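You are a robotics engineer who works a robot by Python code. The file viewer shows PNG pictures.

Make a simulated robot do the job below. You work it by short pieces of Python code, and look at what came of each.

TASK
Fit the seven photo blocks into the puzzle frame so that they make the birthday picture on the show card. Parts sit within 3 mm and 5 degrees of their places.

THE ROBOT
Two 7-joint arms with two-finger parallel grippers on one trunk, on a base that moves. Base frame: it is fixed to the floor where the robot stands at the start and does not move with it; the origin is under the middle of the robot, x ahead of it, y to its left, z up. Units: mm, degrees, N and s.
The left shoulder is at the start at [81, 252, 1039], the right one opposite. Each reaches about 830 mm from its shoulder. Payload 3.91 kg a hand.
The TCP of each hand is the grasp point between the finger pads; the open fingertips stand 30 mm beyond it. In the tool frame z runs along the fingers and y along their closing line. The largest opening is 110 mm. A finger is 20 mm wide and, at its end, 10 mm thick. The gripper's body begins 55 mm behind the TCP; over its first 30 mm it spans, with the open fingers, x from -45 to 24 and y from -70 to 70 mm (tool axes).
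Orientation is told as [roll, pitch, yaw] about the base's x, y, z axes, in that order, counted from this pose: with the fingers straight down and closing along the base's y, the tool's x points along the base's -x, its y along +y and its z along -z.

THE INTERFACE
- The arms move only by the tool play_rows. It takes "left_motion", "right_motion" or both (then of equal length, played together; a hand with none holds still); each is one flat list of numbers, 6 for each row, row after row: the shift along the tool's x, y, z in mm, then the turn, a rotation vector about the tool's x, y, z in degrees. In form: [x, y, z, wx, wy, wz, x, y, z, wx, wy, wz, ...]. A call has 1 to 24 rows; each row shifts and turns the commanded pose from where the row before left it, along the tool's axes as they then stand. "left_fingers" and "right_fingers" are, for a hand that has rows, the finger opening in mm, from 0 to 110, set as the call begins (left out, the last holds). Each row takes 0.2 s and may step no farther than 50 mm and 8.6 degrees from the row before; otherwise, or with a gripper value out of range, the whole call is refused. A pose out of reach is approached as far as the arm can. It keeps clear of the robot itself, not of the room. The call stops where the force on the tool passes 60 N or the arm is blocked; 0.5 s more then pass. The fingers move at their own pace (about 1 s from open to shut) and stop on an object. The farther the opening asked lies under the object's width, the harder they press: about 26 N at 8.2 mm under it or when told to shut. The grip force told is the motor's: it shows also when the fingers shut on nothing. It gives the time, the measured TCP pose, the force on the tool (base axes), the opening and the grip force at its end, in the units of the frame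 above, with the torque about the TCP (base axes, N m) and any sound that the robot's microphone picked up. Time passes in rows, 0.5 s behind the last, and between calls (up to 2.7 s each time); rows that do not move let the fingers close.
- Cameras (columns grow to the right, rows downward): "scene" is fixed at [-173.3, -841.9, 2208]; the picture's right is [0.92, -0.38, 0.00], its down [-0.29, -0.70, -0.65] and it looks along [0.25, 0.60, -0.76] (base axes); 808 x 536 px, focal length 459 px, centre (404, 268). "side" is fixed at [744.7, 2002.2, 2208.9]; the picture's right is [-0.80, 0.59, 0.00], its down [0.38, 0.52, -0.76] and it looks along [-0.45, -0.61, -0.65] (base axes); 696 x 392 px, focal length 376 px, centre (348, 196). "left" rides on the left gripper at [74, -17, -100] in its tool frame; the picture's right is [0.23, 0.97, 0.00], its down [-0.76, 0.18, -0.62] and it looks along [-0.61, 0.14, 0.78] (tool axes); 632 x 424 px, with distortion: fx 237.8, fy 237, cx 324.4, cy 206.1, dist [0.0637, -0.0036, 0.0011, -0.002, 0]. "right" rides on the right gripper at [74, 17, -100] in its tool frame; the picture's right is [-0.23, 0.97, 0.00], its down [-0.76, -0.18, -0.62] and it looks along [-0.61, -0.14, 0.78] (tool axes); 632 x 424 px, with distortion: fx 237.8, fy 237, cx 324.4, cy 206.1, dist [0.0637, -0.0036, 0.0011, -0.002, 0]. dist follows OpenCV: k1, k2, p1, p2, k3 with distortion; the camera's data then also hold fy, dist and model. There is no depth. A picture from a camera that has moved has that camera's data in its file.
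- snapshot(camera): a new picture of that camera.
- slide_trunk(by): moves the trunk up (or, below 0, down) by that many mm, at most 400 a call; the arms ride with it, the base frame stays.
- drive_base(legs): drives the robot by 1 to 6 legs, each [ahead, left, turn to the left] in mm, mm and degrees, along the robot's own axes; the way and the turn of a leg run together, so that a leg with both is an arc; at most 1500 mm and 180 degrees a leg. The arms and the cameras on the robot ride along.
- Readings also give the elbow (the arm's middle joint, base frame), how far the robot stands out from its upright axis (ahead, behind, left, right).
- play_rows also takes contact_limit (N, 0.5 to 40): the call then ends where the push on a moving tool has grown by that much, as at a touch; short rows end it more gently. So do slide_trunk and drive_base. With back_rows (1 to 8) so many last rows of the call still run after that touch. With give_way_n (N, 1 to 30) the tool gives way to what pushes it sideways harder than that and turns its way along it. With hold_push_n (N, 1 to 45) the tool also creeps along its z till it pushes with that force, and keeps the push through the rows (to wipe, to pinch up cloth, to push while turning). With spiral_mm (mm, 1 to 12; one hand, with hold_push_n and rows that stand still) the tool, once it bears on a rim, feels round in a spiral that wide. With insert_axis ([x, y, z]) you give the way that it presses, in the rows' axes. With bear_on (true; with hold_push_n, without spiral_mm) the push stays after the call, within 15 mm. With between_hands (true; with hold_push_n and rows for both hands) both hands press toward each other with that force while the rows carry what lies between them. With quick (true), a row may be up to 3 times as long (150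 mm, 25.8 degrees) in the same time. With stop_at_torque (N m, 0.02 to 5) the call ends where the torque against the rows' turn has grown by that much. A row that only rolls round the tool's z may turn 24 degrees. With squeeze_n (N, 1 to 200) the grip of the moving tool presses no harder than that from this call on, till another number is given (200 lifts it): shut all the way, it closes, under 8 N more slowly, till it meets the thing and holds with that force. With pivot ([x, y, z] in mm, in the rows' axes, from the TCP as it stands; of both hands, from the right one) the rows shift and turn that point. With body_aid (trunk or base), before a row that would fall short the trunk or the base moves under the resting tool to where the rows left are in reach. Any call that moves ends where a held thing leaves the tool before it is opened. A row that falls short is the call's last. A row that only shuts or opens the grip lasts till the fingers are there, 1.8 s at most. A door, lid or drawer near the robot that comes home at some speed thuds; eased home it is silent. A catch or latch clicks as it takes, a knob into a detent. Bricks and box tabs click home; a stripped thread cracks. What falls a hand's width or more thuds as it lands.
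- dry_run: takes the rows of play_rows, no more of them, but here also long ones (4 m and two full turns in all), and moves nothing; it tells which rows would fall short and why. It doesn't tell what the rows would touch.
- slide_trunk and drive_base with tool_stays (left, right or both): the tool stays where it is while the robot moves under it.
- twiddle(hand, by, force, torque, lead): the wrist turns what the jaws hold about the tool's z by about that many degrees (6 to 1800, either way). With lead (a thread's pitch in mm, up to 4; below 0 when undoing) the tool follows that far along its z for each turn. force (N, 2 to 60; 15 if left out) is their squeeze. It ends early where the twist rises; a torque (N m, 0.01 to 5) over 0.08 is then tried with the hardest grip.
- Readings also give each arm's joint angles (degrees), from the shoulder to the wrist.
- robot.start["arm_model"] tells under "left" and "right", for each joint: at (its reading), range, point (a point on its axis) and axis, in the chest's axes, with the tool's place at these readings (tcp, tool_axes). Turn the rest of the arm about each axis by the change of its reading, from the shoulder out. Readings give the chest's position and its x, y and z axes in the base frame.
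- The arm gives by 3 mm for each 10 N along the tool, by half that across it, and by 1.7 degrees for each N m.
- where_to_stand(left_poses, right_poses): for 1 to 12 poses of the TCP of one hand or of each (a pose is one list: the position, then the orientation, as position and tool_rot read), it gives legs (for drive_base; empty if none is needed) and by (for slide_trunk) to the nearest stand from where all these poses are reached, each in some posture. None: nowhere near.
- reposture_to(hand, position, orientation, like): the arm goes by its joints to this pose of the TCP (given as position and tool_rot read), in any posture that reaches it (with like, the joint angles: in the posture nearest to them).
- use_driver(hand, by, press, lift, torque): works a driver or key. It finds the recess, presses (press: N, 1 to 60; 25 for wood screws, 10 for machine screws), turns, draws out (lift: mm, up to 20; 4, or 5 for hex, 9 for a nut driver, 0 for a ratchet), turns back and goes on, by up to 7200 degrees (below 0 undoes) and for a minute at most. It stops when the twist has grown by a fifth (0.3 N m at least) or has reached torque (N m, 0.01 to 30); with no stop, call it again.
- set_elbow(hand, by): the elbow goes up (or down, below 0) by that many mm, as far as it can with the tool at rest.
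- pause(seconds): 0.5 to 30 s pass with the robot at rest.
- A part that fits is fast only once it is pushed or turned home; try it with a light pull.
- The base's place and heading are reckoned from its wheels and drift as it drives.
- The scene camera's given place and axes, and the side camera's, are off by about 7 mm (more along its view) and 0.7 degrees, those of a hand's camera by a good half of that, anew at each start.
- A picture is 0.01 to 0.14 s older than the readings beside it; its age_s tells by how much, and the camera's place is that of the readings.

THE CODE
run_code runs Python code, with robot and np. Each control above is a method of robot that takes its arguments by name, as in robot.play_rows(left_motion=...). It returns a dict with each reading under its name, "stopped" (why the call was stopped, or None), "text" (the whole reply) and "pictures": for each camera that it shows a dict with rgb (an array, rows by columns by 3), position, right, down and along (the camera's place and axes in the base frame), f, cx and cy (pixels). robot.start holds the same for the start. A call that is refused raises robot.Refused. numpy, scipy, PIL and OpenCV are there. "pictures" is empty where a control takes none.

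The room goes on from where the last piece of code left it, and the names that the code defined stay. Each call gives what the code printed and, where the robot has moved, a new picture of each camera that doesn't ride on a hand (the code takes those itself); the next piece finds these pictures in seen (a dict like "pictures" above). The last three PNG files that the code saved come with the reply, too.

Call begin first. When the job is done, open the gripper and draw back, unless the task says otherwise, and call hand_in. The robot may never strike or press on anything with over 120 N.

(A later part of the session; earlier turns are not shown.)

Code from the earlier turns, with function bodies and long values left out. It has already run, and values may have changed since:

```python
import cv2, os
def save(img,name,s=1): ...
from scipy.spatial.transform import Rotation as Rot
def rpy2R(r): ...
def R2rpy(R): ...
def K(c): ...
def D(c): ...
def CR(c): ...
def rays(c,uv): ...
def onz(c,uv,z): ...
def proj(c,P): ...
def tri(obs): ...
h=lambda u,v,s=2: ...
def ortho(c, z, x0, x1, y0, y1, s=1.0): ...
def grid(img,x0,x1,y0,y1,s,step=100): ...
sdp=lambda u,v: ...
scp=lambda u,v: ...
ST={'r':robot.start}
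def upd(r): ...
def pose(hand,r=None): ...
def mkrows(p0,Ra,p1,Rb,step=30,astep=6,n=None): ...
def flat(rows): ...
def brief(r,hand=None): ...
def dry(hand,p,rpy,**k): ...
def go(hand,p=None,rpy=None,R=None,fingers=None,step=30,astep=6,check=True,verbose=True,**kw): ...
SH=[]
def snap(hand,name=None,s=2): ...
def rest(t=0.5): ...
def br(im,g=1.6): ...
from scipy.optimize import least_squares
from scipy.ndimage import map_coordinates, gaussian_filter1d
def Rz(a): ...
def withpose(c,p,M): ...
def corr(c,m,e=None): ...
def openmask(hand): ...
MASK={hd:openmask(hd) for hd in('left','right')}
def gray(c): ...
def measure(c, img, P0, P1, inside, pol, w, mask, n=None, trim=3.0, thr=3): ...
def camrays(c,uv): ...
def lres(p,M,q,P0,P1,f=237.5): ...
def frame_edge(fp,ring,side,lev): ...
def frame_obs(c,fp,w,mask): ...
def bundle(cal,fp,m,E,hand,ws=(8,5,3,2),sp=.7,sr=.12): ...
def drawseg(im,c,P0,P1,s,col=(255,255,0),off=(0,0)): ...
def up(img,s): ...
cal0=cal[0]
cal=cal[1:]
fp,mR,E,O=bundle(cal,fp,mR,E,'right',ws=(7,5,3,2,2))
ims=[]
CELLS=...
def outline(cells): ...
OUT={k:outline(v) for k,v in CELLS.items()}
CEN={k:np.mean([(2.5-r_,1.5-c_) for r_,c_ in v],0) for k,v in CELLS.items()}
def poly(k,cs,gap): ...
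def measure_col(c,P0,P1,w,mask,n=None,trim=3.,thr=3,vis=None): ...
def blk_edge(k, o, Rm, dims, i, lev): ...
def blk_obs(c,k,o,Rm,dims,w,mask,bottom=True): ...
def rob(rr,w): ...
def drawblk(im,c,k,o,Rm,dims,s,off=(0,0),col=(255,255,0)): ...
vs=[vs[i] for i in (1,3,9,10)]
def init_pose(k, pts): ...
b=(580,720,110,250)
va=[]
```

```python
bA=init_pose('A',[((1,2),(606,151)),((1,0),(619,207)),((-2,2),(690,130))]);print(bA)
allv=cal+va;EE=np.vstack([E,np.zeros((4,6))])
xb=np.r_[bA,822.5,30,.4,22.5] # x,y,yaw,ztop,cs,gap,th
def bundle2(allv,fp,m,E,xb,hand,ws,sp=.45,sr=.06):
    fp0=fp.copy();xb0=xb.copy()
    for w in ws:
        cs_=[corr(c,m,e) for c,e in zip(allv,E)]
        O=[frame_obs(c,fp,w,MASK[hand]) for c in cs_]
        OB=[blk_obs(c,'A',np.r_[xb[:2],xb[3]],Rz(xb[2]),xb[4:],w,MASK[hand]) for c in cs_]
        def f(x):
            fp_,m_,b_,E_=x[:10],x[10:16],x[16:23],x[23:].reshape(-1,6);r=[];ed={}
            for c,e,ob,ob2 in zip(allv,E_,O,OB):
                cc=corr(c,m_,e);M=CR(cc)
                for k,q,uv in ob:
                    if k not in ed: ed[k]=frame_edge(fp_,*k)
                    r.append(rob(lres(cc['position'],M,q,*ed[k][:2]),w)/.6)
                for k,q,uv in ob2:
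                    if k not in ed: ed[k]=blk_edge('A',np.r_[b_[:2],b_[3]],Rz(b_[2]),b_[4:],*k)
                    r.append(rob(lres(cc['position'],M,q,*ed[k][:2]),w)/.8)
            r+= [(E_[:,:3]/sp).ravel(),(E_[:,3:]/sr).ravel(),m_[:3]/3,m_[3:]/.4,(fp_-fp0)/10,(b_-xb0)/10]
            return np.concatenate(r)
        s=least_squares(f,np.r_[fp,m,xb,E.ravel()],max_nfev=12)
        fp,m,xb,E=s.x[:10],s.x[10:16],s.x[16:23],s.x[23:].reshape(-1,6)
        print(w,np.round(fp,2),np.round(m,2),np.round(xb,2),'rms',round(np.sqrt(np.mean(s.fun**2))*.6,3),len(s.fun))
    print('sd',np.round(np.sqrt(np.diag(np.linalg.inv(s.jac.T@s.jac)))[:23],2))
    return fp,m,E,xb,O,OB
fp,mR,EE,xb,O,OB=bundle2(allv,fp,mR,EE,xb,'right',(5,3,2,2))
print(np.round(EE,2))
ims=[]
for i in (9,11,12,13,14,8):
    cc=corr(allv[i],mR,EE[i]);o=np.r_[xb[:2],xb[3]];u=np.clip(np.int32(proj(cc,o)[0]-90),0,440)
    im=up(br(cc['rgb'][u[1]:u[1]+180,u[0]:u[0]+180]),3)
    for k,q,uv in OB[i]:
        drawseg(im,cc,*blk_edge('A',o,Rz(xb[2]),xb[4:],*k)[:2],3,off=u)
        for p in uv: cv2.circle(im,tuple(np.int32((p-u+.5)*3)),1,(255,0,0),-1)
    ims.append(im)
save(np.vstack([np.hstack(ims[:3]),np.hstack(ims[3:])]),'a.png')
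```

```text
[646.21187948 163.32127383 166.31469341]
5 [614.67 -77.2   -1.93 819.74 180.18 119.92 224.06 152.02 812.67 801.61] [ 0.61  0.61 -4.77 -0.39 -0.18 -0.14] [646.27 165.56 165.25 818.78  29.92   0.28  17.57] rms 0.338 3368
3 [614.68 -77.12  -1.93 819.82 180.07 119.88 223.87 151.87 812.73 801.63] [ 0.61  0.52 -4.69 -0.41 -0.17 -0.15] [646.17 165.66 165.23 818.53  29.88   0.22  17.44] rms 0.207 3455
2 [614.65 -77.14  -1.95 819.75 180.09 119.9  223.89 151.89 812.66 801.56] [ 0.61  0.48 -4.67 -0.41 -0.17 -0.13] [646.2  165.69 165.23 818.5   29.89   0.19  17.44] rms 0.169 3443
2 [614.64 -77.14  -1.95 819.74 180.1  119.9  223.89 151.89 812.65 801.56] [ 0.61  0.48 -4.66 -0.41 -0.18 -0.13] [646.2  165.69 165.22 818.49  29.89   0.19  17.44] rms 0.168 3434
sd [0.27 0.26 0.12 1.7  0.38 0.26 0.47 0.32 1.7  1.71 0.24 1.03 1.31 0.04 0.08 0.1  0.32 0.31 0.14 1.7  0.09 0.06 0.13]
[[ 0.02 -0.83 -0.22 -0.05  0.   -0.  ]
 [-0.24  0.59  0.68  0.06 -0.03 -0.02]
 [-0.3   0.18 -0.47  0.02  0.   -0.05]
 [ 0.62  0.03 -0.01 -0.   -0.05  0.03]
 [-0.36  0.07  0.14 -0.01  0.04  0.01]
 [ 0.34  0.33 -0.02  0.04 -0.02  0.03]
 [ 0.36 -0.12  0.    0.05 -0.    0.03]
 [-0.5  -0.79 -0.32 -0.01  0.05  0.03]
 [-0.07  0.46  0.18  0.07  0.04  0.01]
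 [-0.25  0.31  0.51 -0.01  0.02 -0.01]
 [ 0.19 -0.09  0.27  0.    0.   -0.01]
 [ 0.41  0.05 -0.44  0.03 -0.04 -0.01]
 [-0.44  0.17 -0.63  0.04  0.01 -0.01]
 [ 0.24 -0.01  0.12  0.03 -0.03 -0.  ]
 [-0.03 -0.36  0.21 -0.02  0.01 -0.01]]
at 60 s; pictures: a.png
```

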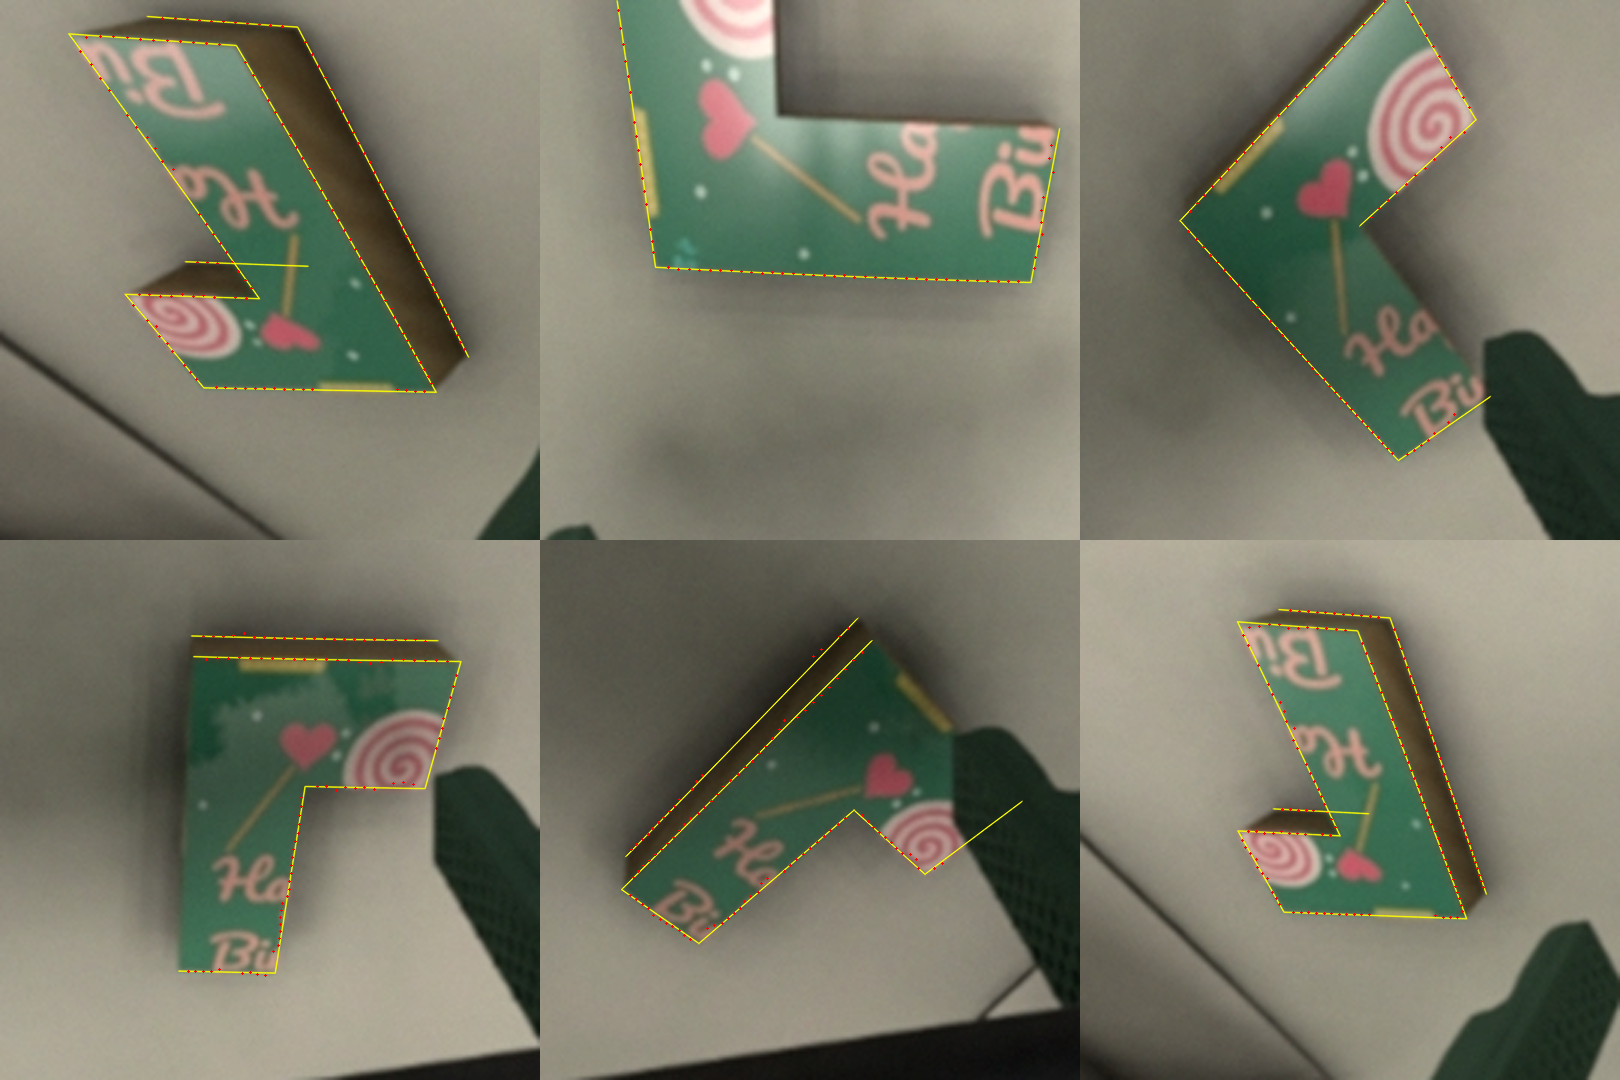

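```python
go('right',[620,70,880],[0,0,-60],fingers=0,verbose=False)
go('right',[610,55,845],[0,0,-75]);rest();c1=snap('right','a.png')
r=upd(robot.play_rows(right_motion=flat([[0,0,1.0,0,0,0]]*20),contact_limit=2.5));brief(r,'right')
r=rest(1);brief(r,'right');c2=snap('right','b.png')
for c in(c1,c2): print(c['position'],c['tcp'],c['position']-c['R']@[74,17,-100])
```

```text
t=64.8 stop=None base=[150.2, -1.6, 0.1] chest=[215.8, -0.2, 1047.3]
 right p=[610.0, 55.3, 843.4] rot=[-0.3, 0.1, -75.2] F=[-0.1, -0.3, 0.6] w=0.0 g=19.7 elbow=[565.9, -252.4, 1062.6] q=[129.0, 4.8, -96.1, 92.6, -84.8, 84.1, -17.5]
t=69.0 stop=stopped in row 16 (right hand): the force on the tool changed by as much as was asked; the commanded pose now lies on the row's line, as far along as the tool got base=[150.2, -1.6, 0.1] chest=[215.7, -0.2, 1047.3]
 right p=[608.4, 54.9, 830.5] rot=[-0.3, 0.1, -75.1] F=[0.6, 1.0, 0.0] w=0.0 g=19.9 elbow=[567.3, -249.7, 1055.3] q=[127.8, 4.8, -97.1, 92.5, -86.0, 83.1, -17.6]
t=70.0 stop=None base=[150.2, -1.6, 0.1] chest=[215.7, -0.2, 1047.3]
 right p=[608.4, 54.9, 830.5] rot=[-0.3, 0.1, -75.1] F=[0.1, 0.4, -0.1] w=0.0 g=19.6 elbow=[567.3, -249.7, 1055.3] q=[127.8, 4.8, -97.1, 92.5, -86.0, 83.1, -17.6]
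[607.5 131.2 944.8] [610.   55.3 843.5] [609.41641638  55.34749929 844.76138003]
[608.3 130.2 931.3] [608.4  54.9 830.5] [610.34880099  54.3509596  831.26138003]
at 70 s; pictures: scene, side, a.png, b.png
```

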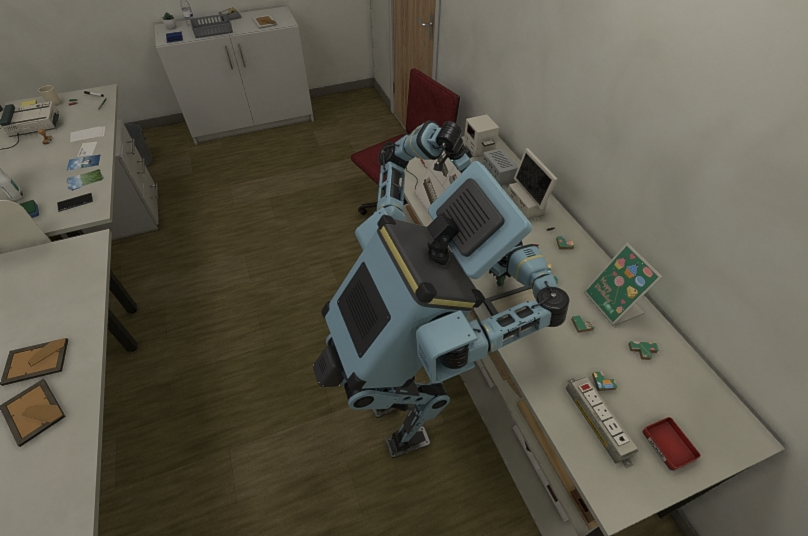

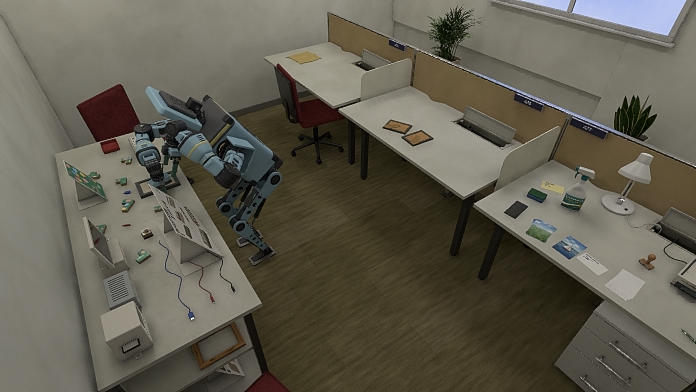

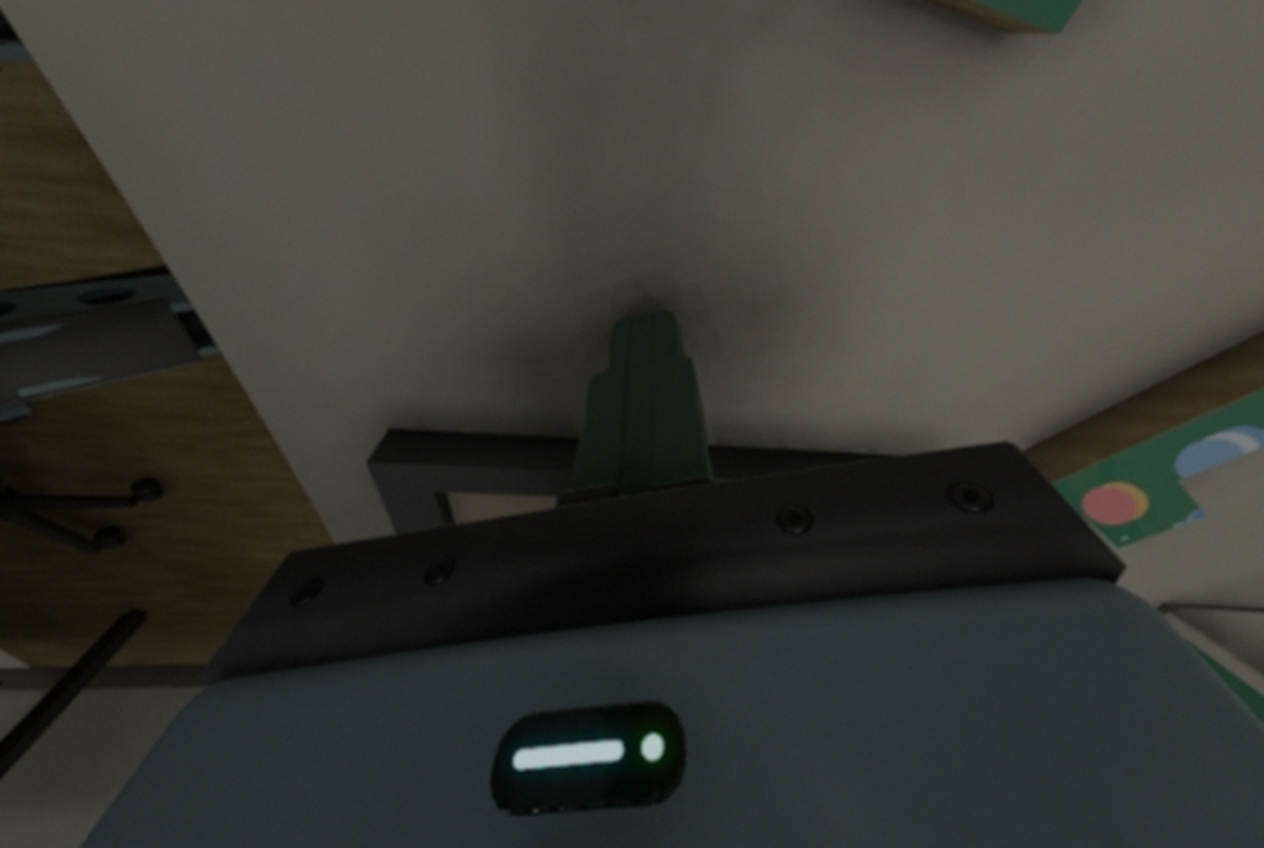

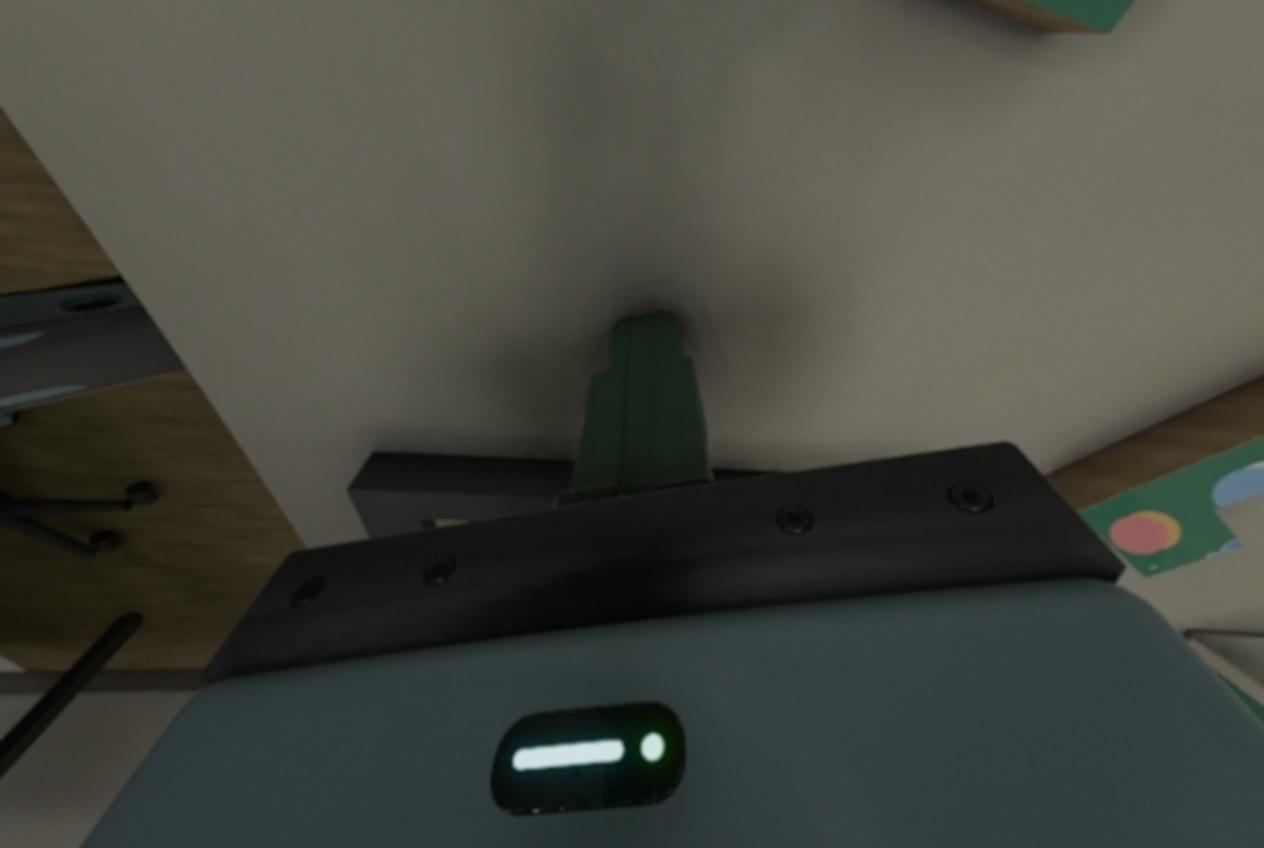

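```python
def step(hand,d=(0,0,0),w=(0,0,0),n=1,hold=0,**kw):
    # world-frame shift d and turn w (deg), relative to the commanded pose
    p,Rm=pose(hand)
    rows=mkrows(p,Rm,p+np.array(d,float),Rot.from_rotvec(w,degrees=True).as_matrix()@Rm,n=n)+[[0]*6]*hold
    if 'fingers' in kw: kw[hand+'_fingers']=kw.pop('fingers')
    r=upd(robot.play_rows(**{hand+'_motion':flat(rows)},**kw))
    if r['stopped']: print('STOP:',r['stopped'][:90])
    return r
for i in range(5):
    step('right',(0,0,-.3));r=rest(1);c=snap('right');print(r['right_position'],r['right_wrist_force'],c['position'])
print(r['text'])
step('right',(0,0,60),n=4);
```

```text
[608.4, 54.9, 830.5] [-0.7, 0.0, -0.6] [608.3 130.2 931.3]
[608.4, 54.9, 830.5] [0.3, 0.4, 0.6] [608.3 130.2 931.3]
[608.4, 54.9, 830.4] [0.2, -0.9, 2.8] [608.2 130.3 931.3]
[608.4, 54.9, 830.4] [-0.1, -0.1, 2.3] [608.2 130.3 931.3]
[608.4, 54.9, 830.4] [0.4, -0.7, 2.5] [608.2 130.3 931.3]
clock: 76.4
left_position: [559.8, 329.2, 1159.2]
left_tool_rot: [0.0, -24.9, 0.1]
left_wrist_force: [0.9, 0.0, 0.4]
left_mean force: [-0.08, 0.17, -0.11]
left_moment: [0.01, 0.01, 0.01]
left_width: 110.2
left_grasp_force: 0.1
left_joint angles: [157.9, 64.5, -70.6, 115.3, -73.6, 113.0, -125.2]
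left_elbow: [367.5, 540.3, 1138.4]
right_position: [608.4, 54.9, 830.4]
right_tool_rot: [-0.2, 0.1, -75.1]
right_wrist_force: [0.4, -0.7, 2.5]
right_mean force: [0.07, -0.11, 2.29]
right_moment: [0.0, -0.03, -0.02]
right_width: 0.0
right_grasp_force: 19.9
right_joint angles: [127.8, 4.8, -97.1, 92.6, -86.1, 83.1, -17.5]
right_elbow: [567.3, -249.7, 1055.3]
trunk travel left (down, up): [-297.0, 218.0]
robot x, y, heading: [150.2, -1.6, 0.1]
stands out: [519.0, 316.0, 613.0, 318.0]
chest position: [215.6, -0.2, 1047.3]
chest axes: [[0.8311, 0.001, -0.5561], [-0.0012, 1.0, 0.0], [0.5561, 0.0007, 0.8311]]
at 78 s; pictures: scene, side
```

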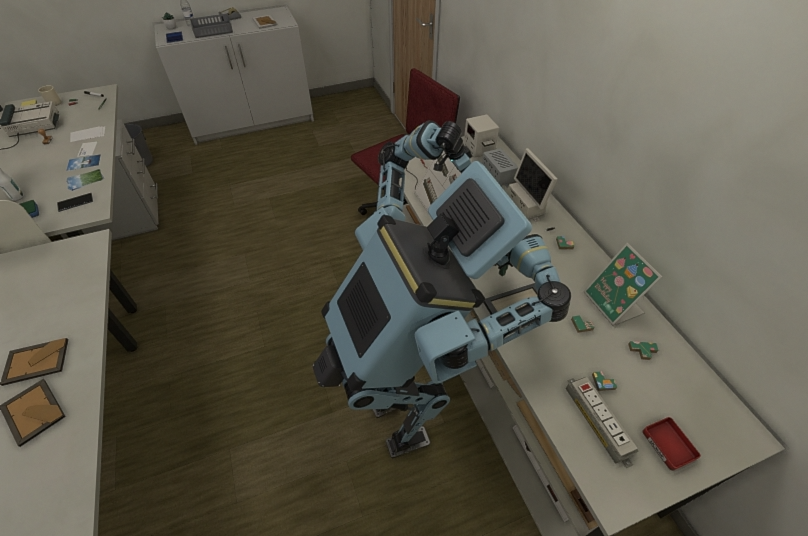

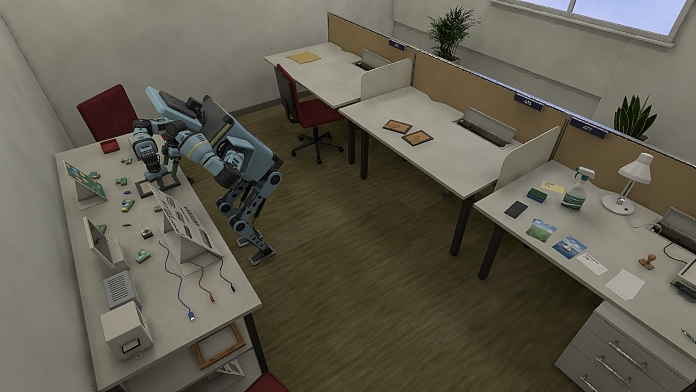

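```python
def loc_frame(c,fp,mask,ws=(4,2,2),sp=3,sr=.3,e=None,m=None):
    # camera pose correction that puts the frame at fp
    m=mR if m is None else m
    e=np.zeros(6) if e is None else e
    for w in ws:
        ob=frame_obs(corr(c,m,e),fp,w,mask)
        def f(e):
            cc=corr(c,m,e);M=CR(cc)
            return np.concatenate([rob(lres(cc['position'],M,q,*frame_edge(fp,*k)[:2]),w)/.4 for k,q,uv in ob]+[e[:3]/sp,e[3:]/sr])
        s=least_squares(f,e);e=s.x
    return corr(c,m,e),e,np.sqrt(np.mean(s.fun**2))*.4,len(s.fun)
def tcp_of(cc,hand='right'):
    # tool pose from a (corrected) camera pose
    M=CR(cc);Rt=M@MOUNT[hand][1].T;return cc['position']-Rt@MOUNT[hand][0],Rt
Mn=Rot.from_matrix([c['R'].T@CR(c) for c in SH if c['hand']=='right']).mean().as_matrix()
MOUNT={'right':(np.array([74,17,-100.])+Mn@mR[:3],Mn@Rot.from_rotvec(mR[3:],degrees=True).as_matrix())}
print(MOUNT)
go('right',[600,-85,900],[0,0,-2],fingers=110);rest()
def show():
    c=snap('right');cc,e,rms,n=loc_frame(c,fp,MASK['right'],sr=.1);p,Rt=tcp_of(cc)
    print(np.round(p,2),np.round(R2rpy(Rt),2),'| read',c['tcp'],c['position'],round(rms,2),n)
show()
for i in range(8):
    step('right',(0,.2,0));rest();show()
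for i in range(4):
    step('right',(0,-.4,0));rest();show()
```

```text
{'right': (array([  76.32480945,   18.16963098, -103.94407771]), array([[-0.22756699, -0.75717354, -0.61229201],
       [ 0.97375514, -0.17451573, -0.14609996],
       [ 0.00376844, -0.62947001,  0.77701564]]))}
t=80.7 stop=None base=[150.2, -1.6, 0.1] chest=[216.6, -0.1, 1042.3]
 right p=[599.1, -88.1, 899.6] rot=[0.2, 0.1, -1.7] F=[-0.5, -0.4, -0.3] w=110.1 g=0.0 elbow=[534.5, -388.9, 1071.8] q=[131.3, 29.5, -88.1, 112.7, -82.0, 92.5, -94.7]
[599.87 -85.43 900.63] [ 0.15 -0.06 -1.9 ] | read [599.4 -87.8 899.6] [ 527.   -66.8 1000.6] 0.09 206
[599.89 -85.31 900.68] [ 0.15 -0.07 -1.92] | read [599.4 -87.6 899.7] [ 527.   -66.6 1000.7] 0.09 206
[599.87 -85.3  900.64] [ 0.15 -0.07 -1.92] | read [599.4 -87.7 899.7] [ 527.   -66.6 1000.7] 0.1 207
[599.89 -85.32 900.65] [ 0.14 -0.07 -1.92] | read [599.4 -87.7 899.7] [ 527.   -66.7 1000.7] 0.1 205
[600.25 -84.36 900.62] [ 0.12 -0.08 -1.94] | read [600.9 -84.9 900.2] [ 527.2  -66.3 1000.3] 0.1 208
[600.23 -84.37 900.62] [ 0.12 -0.08 -1.93] | read [600.9 -84.8 900.2] [ 527.2  -66.3 1000.3] 0.1 208
[600.24 -84.39 900.64] [ 0.13 -0.08 -1.94] | read [600.9 -84.9 900.2] [ 527.2  -66.3 1000.3] 0.1 208
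[600.25 -84.38 900.63] [ 0.12 -0.08 -1.94] | read [600.9 -84.9 900.2] [ 527.2  -66.3 1000.3] 0.09 207
[600.24 -84.39 900.64] [ 0.12 -0.07 -1.94] | read [600.9 -84.9 900.2] [ 527.2  -66.3 1000.3] 0.09 208
[600.25 -84.38 900.64] [ 0.12 -0.07 -1.94] | read [600.9 -84.9 900.2] [ 527.2  -66.3 1000.3] 0.1 208
[600.24 -84.39 900.65] [ 0.13 -0.08 -1.94] | read [600.9 -84.9 900.2] [ 527.2  -66.3 1000.3] 0.1 208
[599.82 -85.19 900.67] [ 0.06 -0.07 -1.91] | read [600.2 -85.9 899.8] [ 528.3  -65.1 1000.3] 0.1 206
[599.86 -85.2  900.66] [ 0.07 -0.07 -1.92] | read [600.3 -85.9 899.8] [ 528.3  -65.1 1000.3] 0.09 206
at 91 s; pictures: scene, side
```

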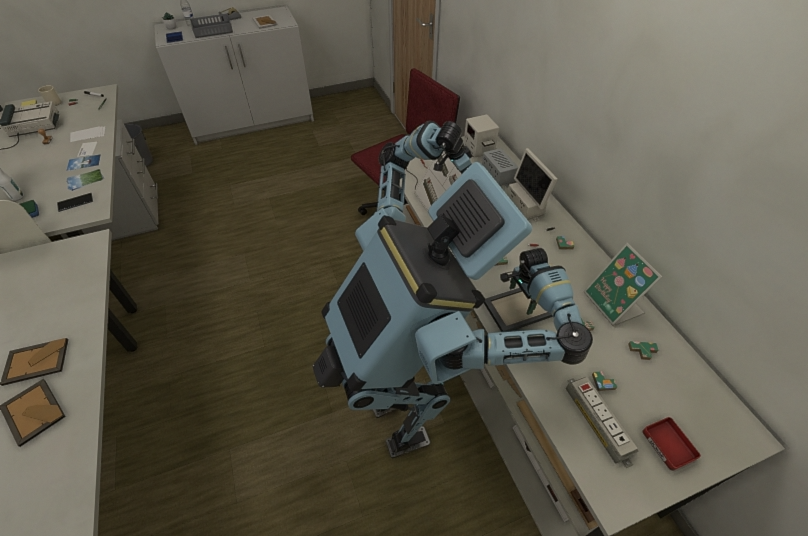

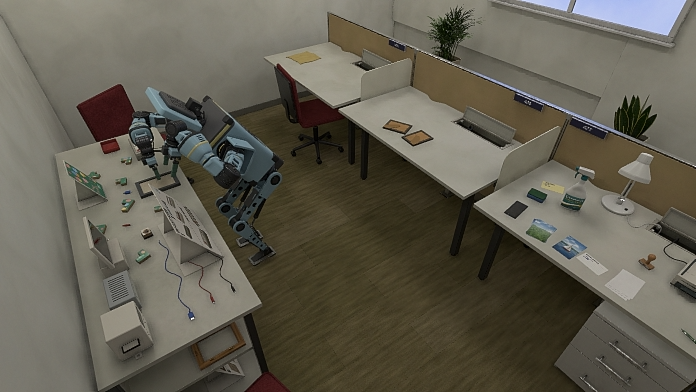

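```python
def path(hand,segs,**kw):
    # segs: list of (world shift, world turn) rows
    p,Rm=pose(hand);rows=[]
    for sg in segs:
        d=np.array(sg[:3],float);w=np.array(sg[3:6] if len(sg)>3 else (0,0,0),float)
        rows.append(list(Rm.T@d)+list(Rm.T@w));Rm=Rot.from_rotvec(w,degrees=True).as_matrix()@Rm
    if 'fingers' in kw: kw[hand+'_fingers']=kw.pop('fingers')
    r=upd(robot.play_rows(**{hand+'_motion':flat(rows)},**kw))
    if r['stopped']: print('STOP:',r['stopped'][:100])
    return r
def fine(hand,d,w=(0,0,0),lift=3):
    return path(hand,[(d[0],d[1],d[2]+lift,*w),(0,0,0),(0,0,-lift),(0,0,0)])
for d,w in [((0,0,0),0),((0,0,0),0),((0,.2,0),0),((0,.2,0),0),((.2,0,0),0),((.2,0,0),0),((0,0,0),.2),((0,0,0),.2),((-.3,-.3,0),0)]:
    fine('right',d,(0,0,w));rest();print(d,w,end=' ');show()
```

```text
(0, 0, 0) 0 [599.99 -85.3  901.35] [ 0.13 -0.05 -1.92] | read [600.  -86.7 901.2] [ 528.7  -66.2 1002.2] 0.1 206
(0, 0, 0) 0 [600.04 -85.34 901.39] [ 0.13 -0.05 -1.92] | read [600.  -86.7 901.2] [ 528.8  -66.2 1002.2] 0.09 206
(0, 0.2, 0) 0 [599.95 -85.35 900.77] [ 0.12 -0.05 -1.93] | read [599.6 -85.7 900.8] [ 527.3  -68.2 1000.4] 0.1 205
(0, 0.2, 0) 0 [599.99 -85.42 900.35] [ 0.12 -0.06 -1.93] | read [599.7 -85.8 900.4] [ 527.3  -68.3 1000. ] 0.11 205
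(0.2, 0, 0) 0 [600.13 -85.43 900.48] [ 0.12 -0.06 -1.93] | read [599.8 -85.8 900.5] [ 527.5  -68.3 1000.1] 0.1 205
(0.2, 0, 0) 0 [600.33 -84.93 900.54] [ 0.12 -0.06 -1.93] | read [600.7 -85.3 899.4] [ 527.7  -67.8 1000.2] 0.1 206
(0, 0, 0) 0.2 [600.35 -84.98 900.68] [ 0.13 -0.05 -1.93] | read [600.7 -85.3 899.5] [ 527.7  -67.8 1000.3] 0.1 206
(0, 0, 0) 0.2 [600.34 -84.98 900.87] [ 0.13 -0.06 -1.93] | read [600.8 -85.4 899.7] [ 527.7  -67.8 1000.5] 0.11 206
(-0.3, -0.3, 0) 0 [600.35 -84.95 901.13] [ 0.12 -0.06 -1.94] | read [599.9 -86.3 900.4] [ 527.7  -67.8 1000.8] 0.1 206
at 104 s; pictures: scene, side
```

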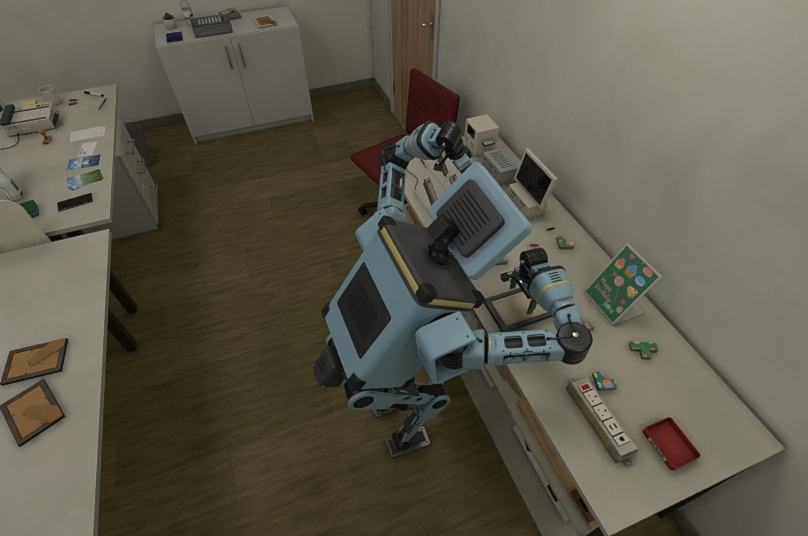

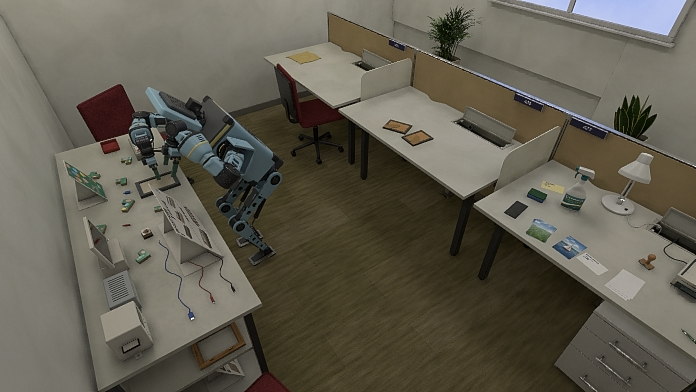

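```python
def fine(hand,d,w=(0,0,0),a=(3,3,3,0,0,2)):
    a=np.array(a,float)
    return path(hand,[np.r_[d,w]+a,(0,0,0),-a,(0,0,0)])
for d,w in [((0,0,0),0),((0,0,0),0),((0,.2,0),0),((0,.2,0),0),((.2,0,0),0),((.2,0,0),0),((0,0,0),.2),((0,0,0),.2),((-.3,-.3,0),0)]:
    fine('right',d,(0,0,w));rest();print(d,w,end=' ');show()
for i in range(4):
    step('right',(0,0,-3),n=2);rest();show()
```

```text
(0, 0, 0) 0 [600.47 -85.93 901.02] [ 0.16 -0.   -1.44] | read [600.7 -87.  899.7] [ 527.5  -68.5 1001.9] 0.1 207
(0, 0, 0) 0 [600.22 -85.79 901.04] [ 0.14  0.02 -1.45] | read [600.5 -86.9 899.7] [ 527.3  -68.3 1002. ] 0.1 207
(0, 0.2, 0) 0 [600.23 -84.68 901.  ] [ 0.11  0.01 -1.47] | read [599.9 -85.5 899.3] [ 527.6  -66.6 1000.5] 0.09 208
(0, 0.2, 0) 0 [600.04 -84.4  901.66] [ 0.07  0.02 -1.45] | read [601.  -85.1 900.7] [ 526.9  -64.7 1001.8] 0.09 211
(0.2, 0, 0) 0 [600.3  -85.2  901.34] [ 0.02 -0.24 -1.64] | read [601.1 -87.3 900. ] [ 527.   -65.8 1001.1] 0.1 207
(0.2, 0, 0) 0 [600.98 -85.12 900.85] [-0.07 -0.25 -1.62] | read [601.2 -86.3 900.3] [ 528.5  -66.3 1000.3] 0.1 207
(0, 0, 0) 0.2 [600.85 -85.52 900.39] [-0.08 -0.22 -1.37] | read [601.  -86.7 899.8] [526.8 -66.4 999.9] 0.09 205
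(0, 0, 0) 0.2 [601.16 -85.06 900.99] [-0.07 -0.22 -1.15] | read [601.4 -86.2 900.4] [ 527.7  -67.1 1001. ] 0.09 207
(-0.3, -0.3, 0) 0 [600.47 -85.25 901.21] [-0.03 -0.19 -0.98] | read [601.7 -85.9 899.2] [ 527.7  -66.7 1000.5] 0.1 208
[600.49 -85.27 897.64] [-0.03 -0.19 -0.97] | read [600.2 -85.5 896.6] [526.5 -67.8 996.8] 0.1 205
[600.58 -85.32 895.26] [-0.01 -0.23 -0.97] | read [600.3 -86.8 894.4] [527.4 -68.2 996.2] 0.1 203
[599.73 -84.79 891.74] [-0.08 -0.21 -0.97] | read [600.1 -86.5 891.2] [526.1 -67.1 991.5] 0.1 201
[599.75 -84.83 889.05] [ 0.01 -0.2  -0.96] | read [599.3 -85.9 888.1] [525.6 -66.  989.1] 0.1 193
at 123 s; pictures: scene, side
```

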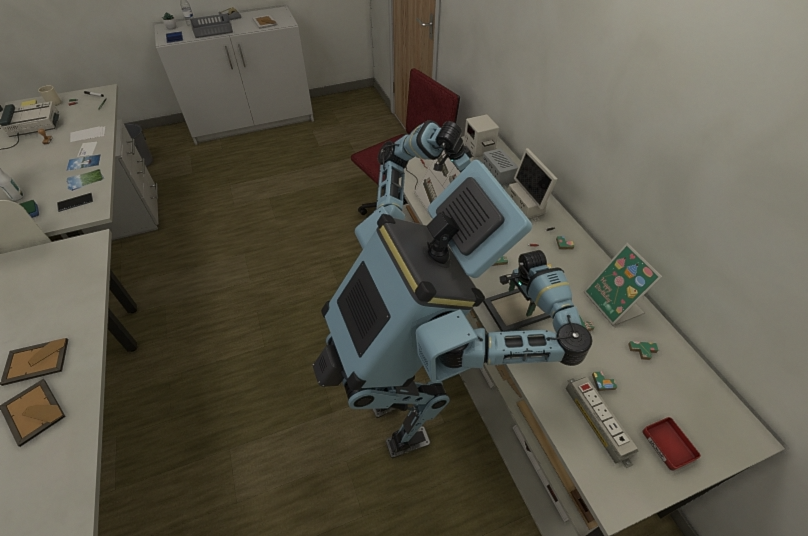

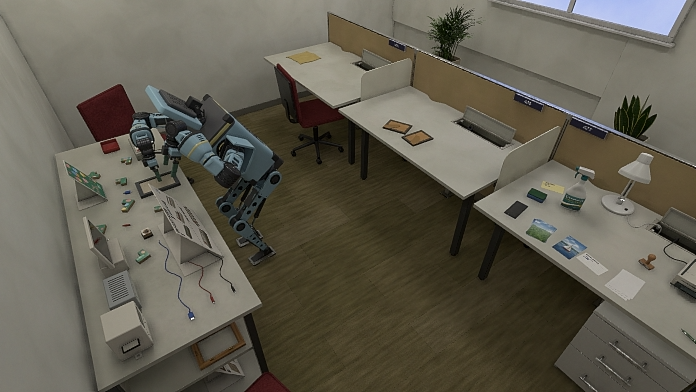

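```python
go('right',[620,-180,960],[0,0,-10],verbose=False)
TR=[(ST['r']['trunk travel left (down, up)'],ST['r']['chest position'],ST['r']['chest axes'])]
for by in (70,70,70):
    r=upd(robot.slide_trunk(by=by));brief(r);print(r['chest axes'],r['trunk travel left (down, up)'],r['stands out'])
    TR.append((r['trunk travel left (down, up)'],r['chest position'],r['chest axes']))
```

```text
t=125.6 stop=None base=[150.2, -1.6, 0.1] chest=[202.3, 1.1, 1123.1]
 left p=[560.3, 329.2, 1228.6] rot=[-0.1, -24.8, 0.1] F=[0.2, 0.4, 0.7] w=110.2 g=0.1 elbow=[372.5, 536.8, 1200.7] q=[144.4, 63.0, -62.6, 114.7, -77.1, 115.1, -125.4]
 right p=[620.8, -179.9, 1028.6] rot=[0.1, -0.1, -10.0] F=[-0.2, 0.7, -0.4] w=110.1 g=0.2 elbow=[499.9, -434.7, 1096.8] q=[112.7, 38.2, -63.1, 109.3, -87.0, 113.3, -99.3]
[[0.876, 0.001, -0.4824], [-0.0012, 1.0, -0.0001], [0.4824, 0.0006, 0.876]] [-377.0, 137.0] [516.0, 299.0, 612.0, 511.0]
t=127.0 stop=None base=[150.2, -1.6, 0.1] chest=[183.0, 0.8, 1195.3]
 left p=[561.6, 329.1, 1298.0] rot=[0.0, -24.7, 0.0] F=[0.2, -0.4, 0.3] w=110.2 g=0.1 elbow=[365.9, 532.4, 1267.8] q=[132.8, 61.2, -60.8, 112.5, -80.6, 114.9, -127.1]
 right p=[621.6, -179.3, 1097.6] rot=[0.0, 0.0, -10.1] F=[0.2, -0.6, 0.0] w=110.1 g=0.1 elbow=[482.8, -427.0, 1161.4] q=[102.8, 36.1, -61.2, 104.8, -90.6, 114.6, -103.0]
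[[0.9323, 0.0011, -0.3617], [-0.0012, 1.0, -0.0001], [0.3617, 0.0005, 0.9323]] [-447.0, 67.0] [519.0, 280.0, 608.0, 503.0]
t=128.4 stop=None base=[150.2, -1.6, 0.1] chest=[134.7, 0.2, 1261.9]
 left p=[563.8, 330.0, 1362.8] rot=[-0.1, -24.6, 0.0] F=[-0.3, 0.4, 0.8] w=110.2 g=0.1 elbow=[347.9, 519.3, 1328.6] q=[112.5, 56.3, -57.8, 105.3, -88.3, 114.9, -132.2]
 right p=[622.2, -180.0, 1165.6] rot=[-0.3, 0.4, -10.1] F=[0.1, 0.7, 0.3] w=110.1 g=0.1 elbow=[448.5, -410.6, 1246.4] q=[92.2, 33.4, -66.9, 93.5, -92.6, 110.9, -111.0]
[[0.9926, 0.0011, -0.1217], [-0.0012, 1.0, -0.0001], [0.1217, 0.0003, 0.9926]] [-514.0, 0.0] [523.0, 280.0, 593.0, 489.0]
at 128 s; pictures: scene, side
```

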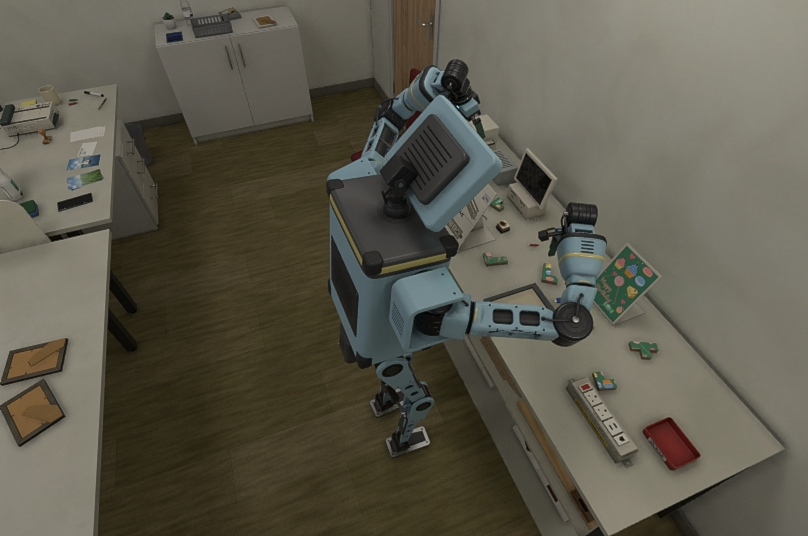

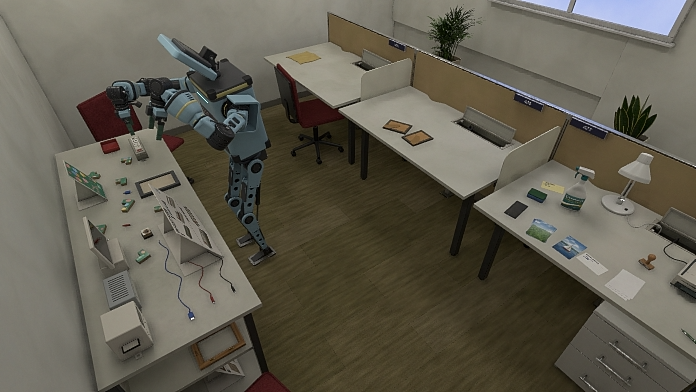

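```python
r=upd(robot.slide_trunk(by=-67))
go('left',[760,400,1170],[0,-10,0]);rest();g1=snap('left','a.png')
go('left',[780,200,1150],[0,-15,0]);rest();g2=snap('left','b.png')
```

```text
t=132.0 stop=None base=[150.3, -1.6, 0.1] chest=[180.7, -0.1, 1199.9]
 left p=[763.0, 401.3, 1167.2] rot=[0.0, -9.9, -0.3] F=[0.0, -0.2, -0.1] w=110.2 g=0.1 elbow=[445.2, 470.3, 1254.4] q=[123.6, 45.4, -82.7, 64.1, -92.1, 99.6, -161.7]
t=134.3 stop=None base=[150.2, -1.7, 0.1] chest=[182.1, -0.2, 1194.8]
 left p=[779.3, 198.4, 1151.5] rot=[0.1, -14.7, 0.4] F=[-0.3, -0.6, -0.2] w=110.2 g=0.0 elbow=[495.5, 383.6, 1257.9] q=[124.0, 28.7, -85.1, 72.0, -93.1, 93.3, -136.6]
at 135 s; pictures: scene, side, a.png, b.png
```

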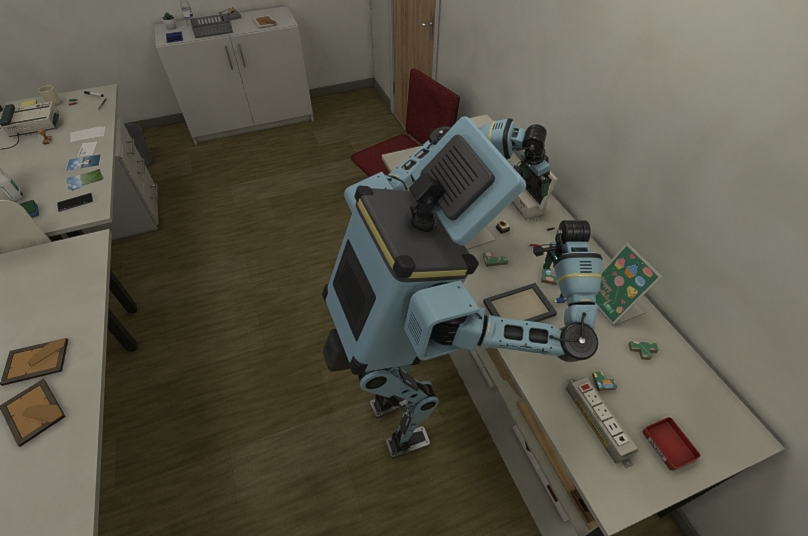

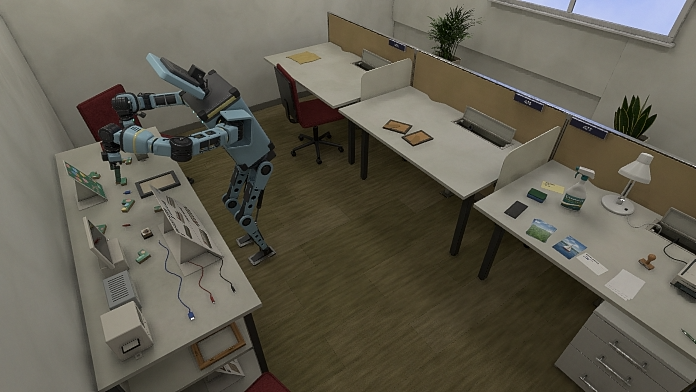

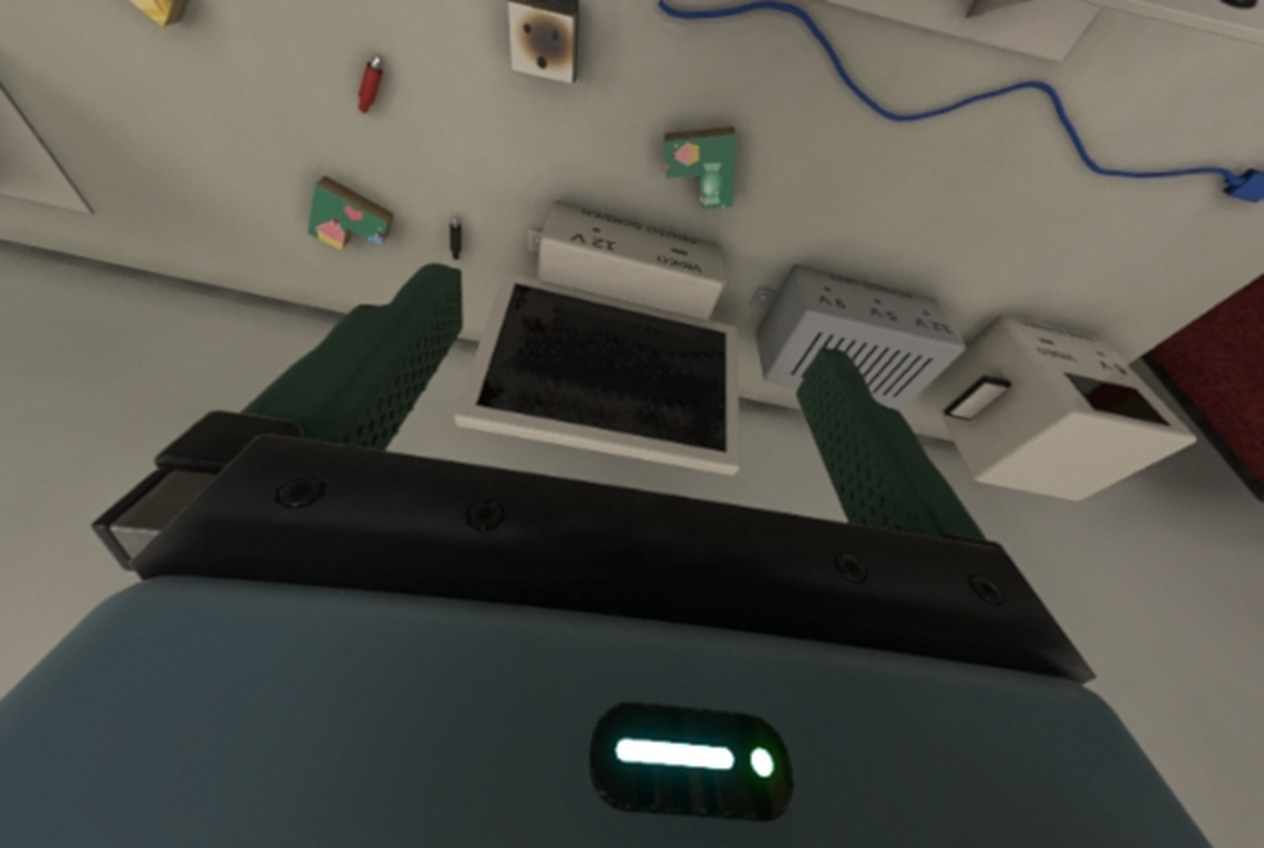

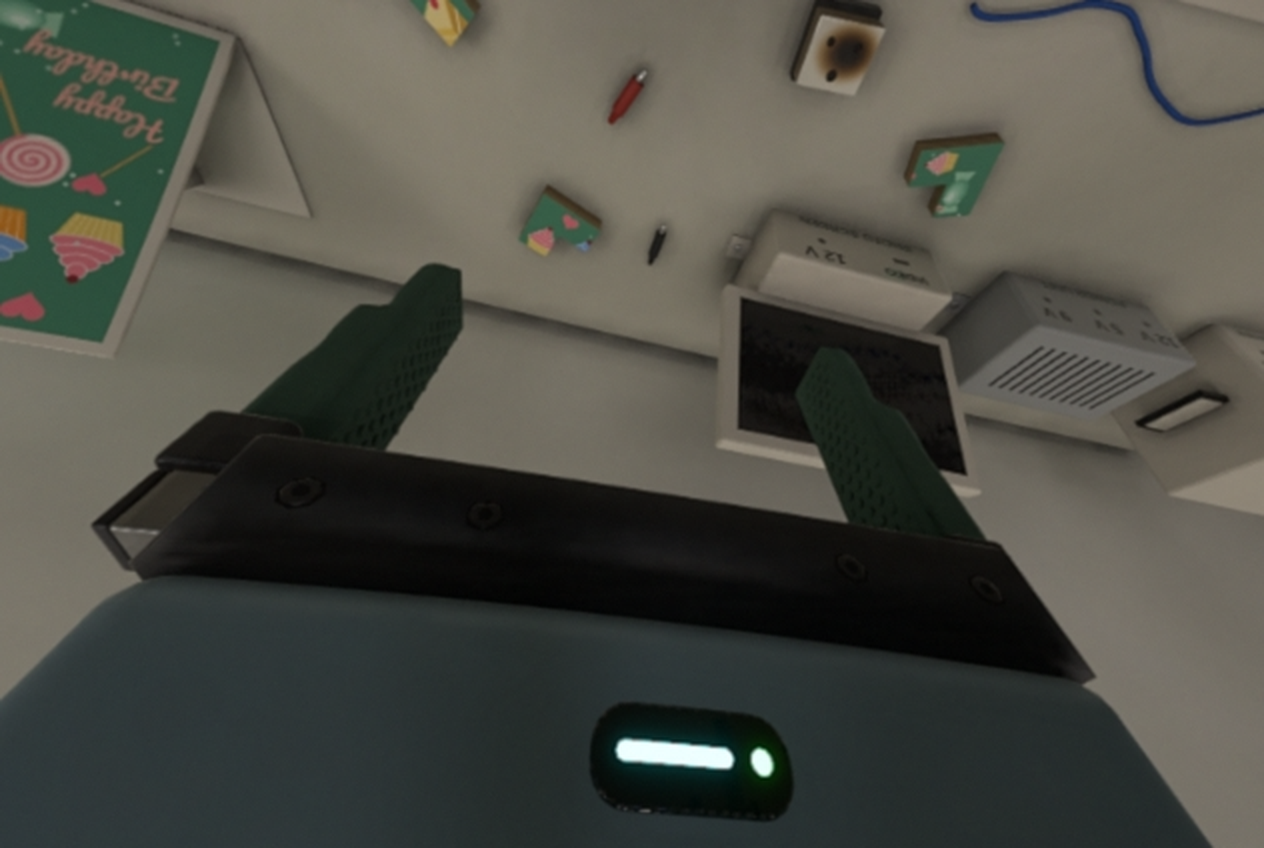

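```python
b=(680,1050,50,620)
save(grid(br(ortho(g1,818,*b,2.5),1.3),*b,2.5,50),'a.png')
for nm,a_,b_ in [('mon top R',(457,417),(718,443)),('mon top L',(738,467),(980,490)),('mon bot R',(505,276),(724,288)),('base top front R',(543,238),(778,253)),('base top front L',(725,282),(950,296)),('base bot R',(556,202),(776,211)),('socket',(574,82),(855,95))]:
    print(nm,tri([(g1,h(*a_)),(g2,h(*b_))]))
go('left',[700,150,1170],[0,0,-30]);rest();g3=snap('left','b.png')
```

```text
mon top R (array([ 976.98008924,  292.79563829, 1019.56607548]), [array([-0.2,  0.6]), array([ 0.2, -0.6])])
mon top L (array([ 977.19197943,  520.16735141, 1020.64329498]), [array([ 0.1, -0.4]), array([-0.1,  0.4])])
mon bot R (array([949.37297812, 292.98831526, 865.0271311 ]), [array([ 0. , -0.3]), array([-0.1,  0.3])])
base top front R (array([903.57936222, 325.28812418, 862.92767937]), [array([ 0. , -0.2]), array([-0.1,  0.2])])
base top front L (array([908.62701339, 495.2889625 , 859.3866605 ]), [array([-0. ,  0.1]), array([ 0.1, -0.1])])
base bot R (array([898.23209932, 326.84075359, 805.15280447]), [array([ 0. , -0.1]), array([-0. ,  0.1])])
socket (array([794.94422897, 336.60449635, 823.51195456]), [array([ 0. , -0.2]), array([-0.1,  0.2])])
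t=136.4 stop=None base=[150.2, -1.6, 0.1] chest=[181.0, 0.9, 1195.9]
 left p=[699.3, 150.9, 1169.3] rot=[0.2, 0.3, -30.2] F=[-0.4, 0.4, -0.6] w=110.2 g=0.1 elbow=[501.5, 368.0, 1272.7] q=[126.1, 25.5, -83.9, 76.9, -79.4, 105.4, -156.8]
at 137 s; pictures: scene, side, a.png, b.png
```

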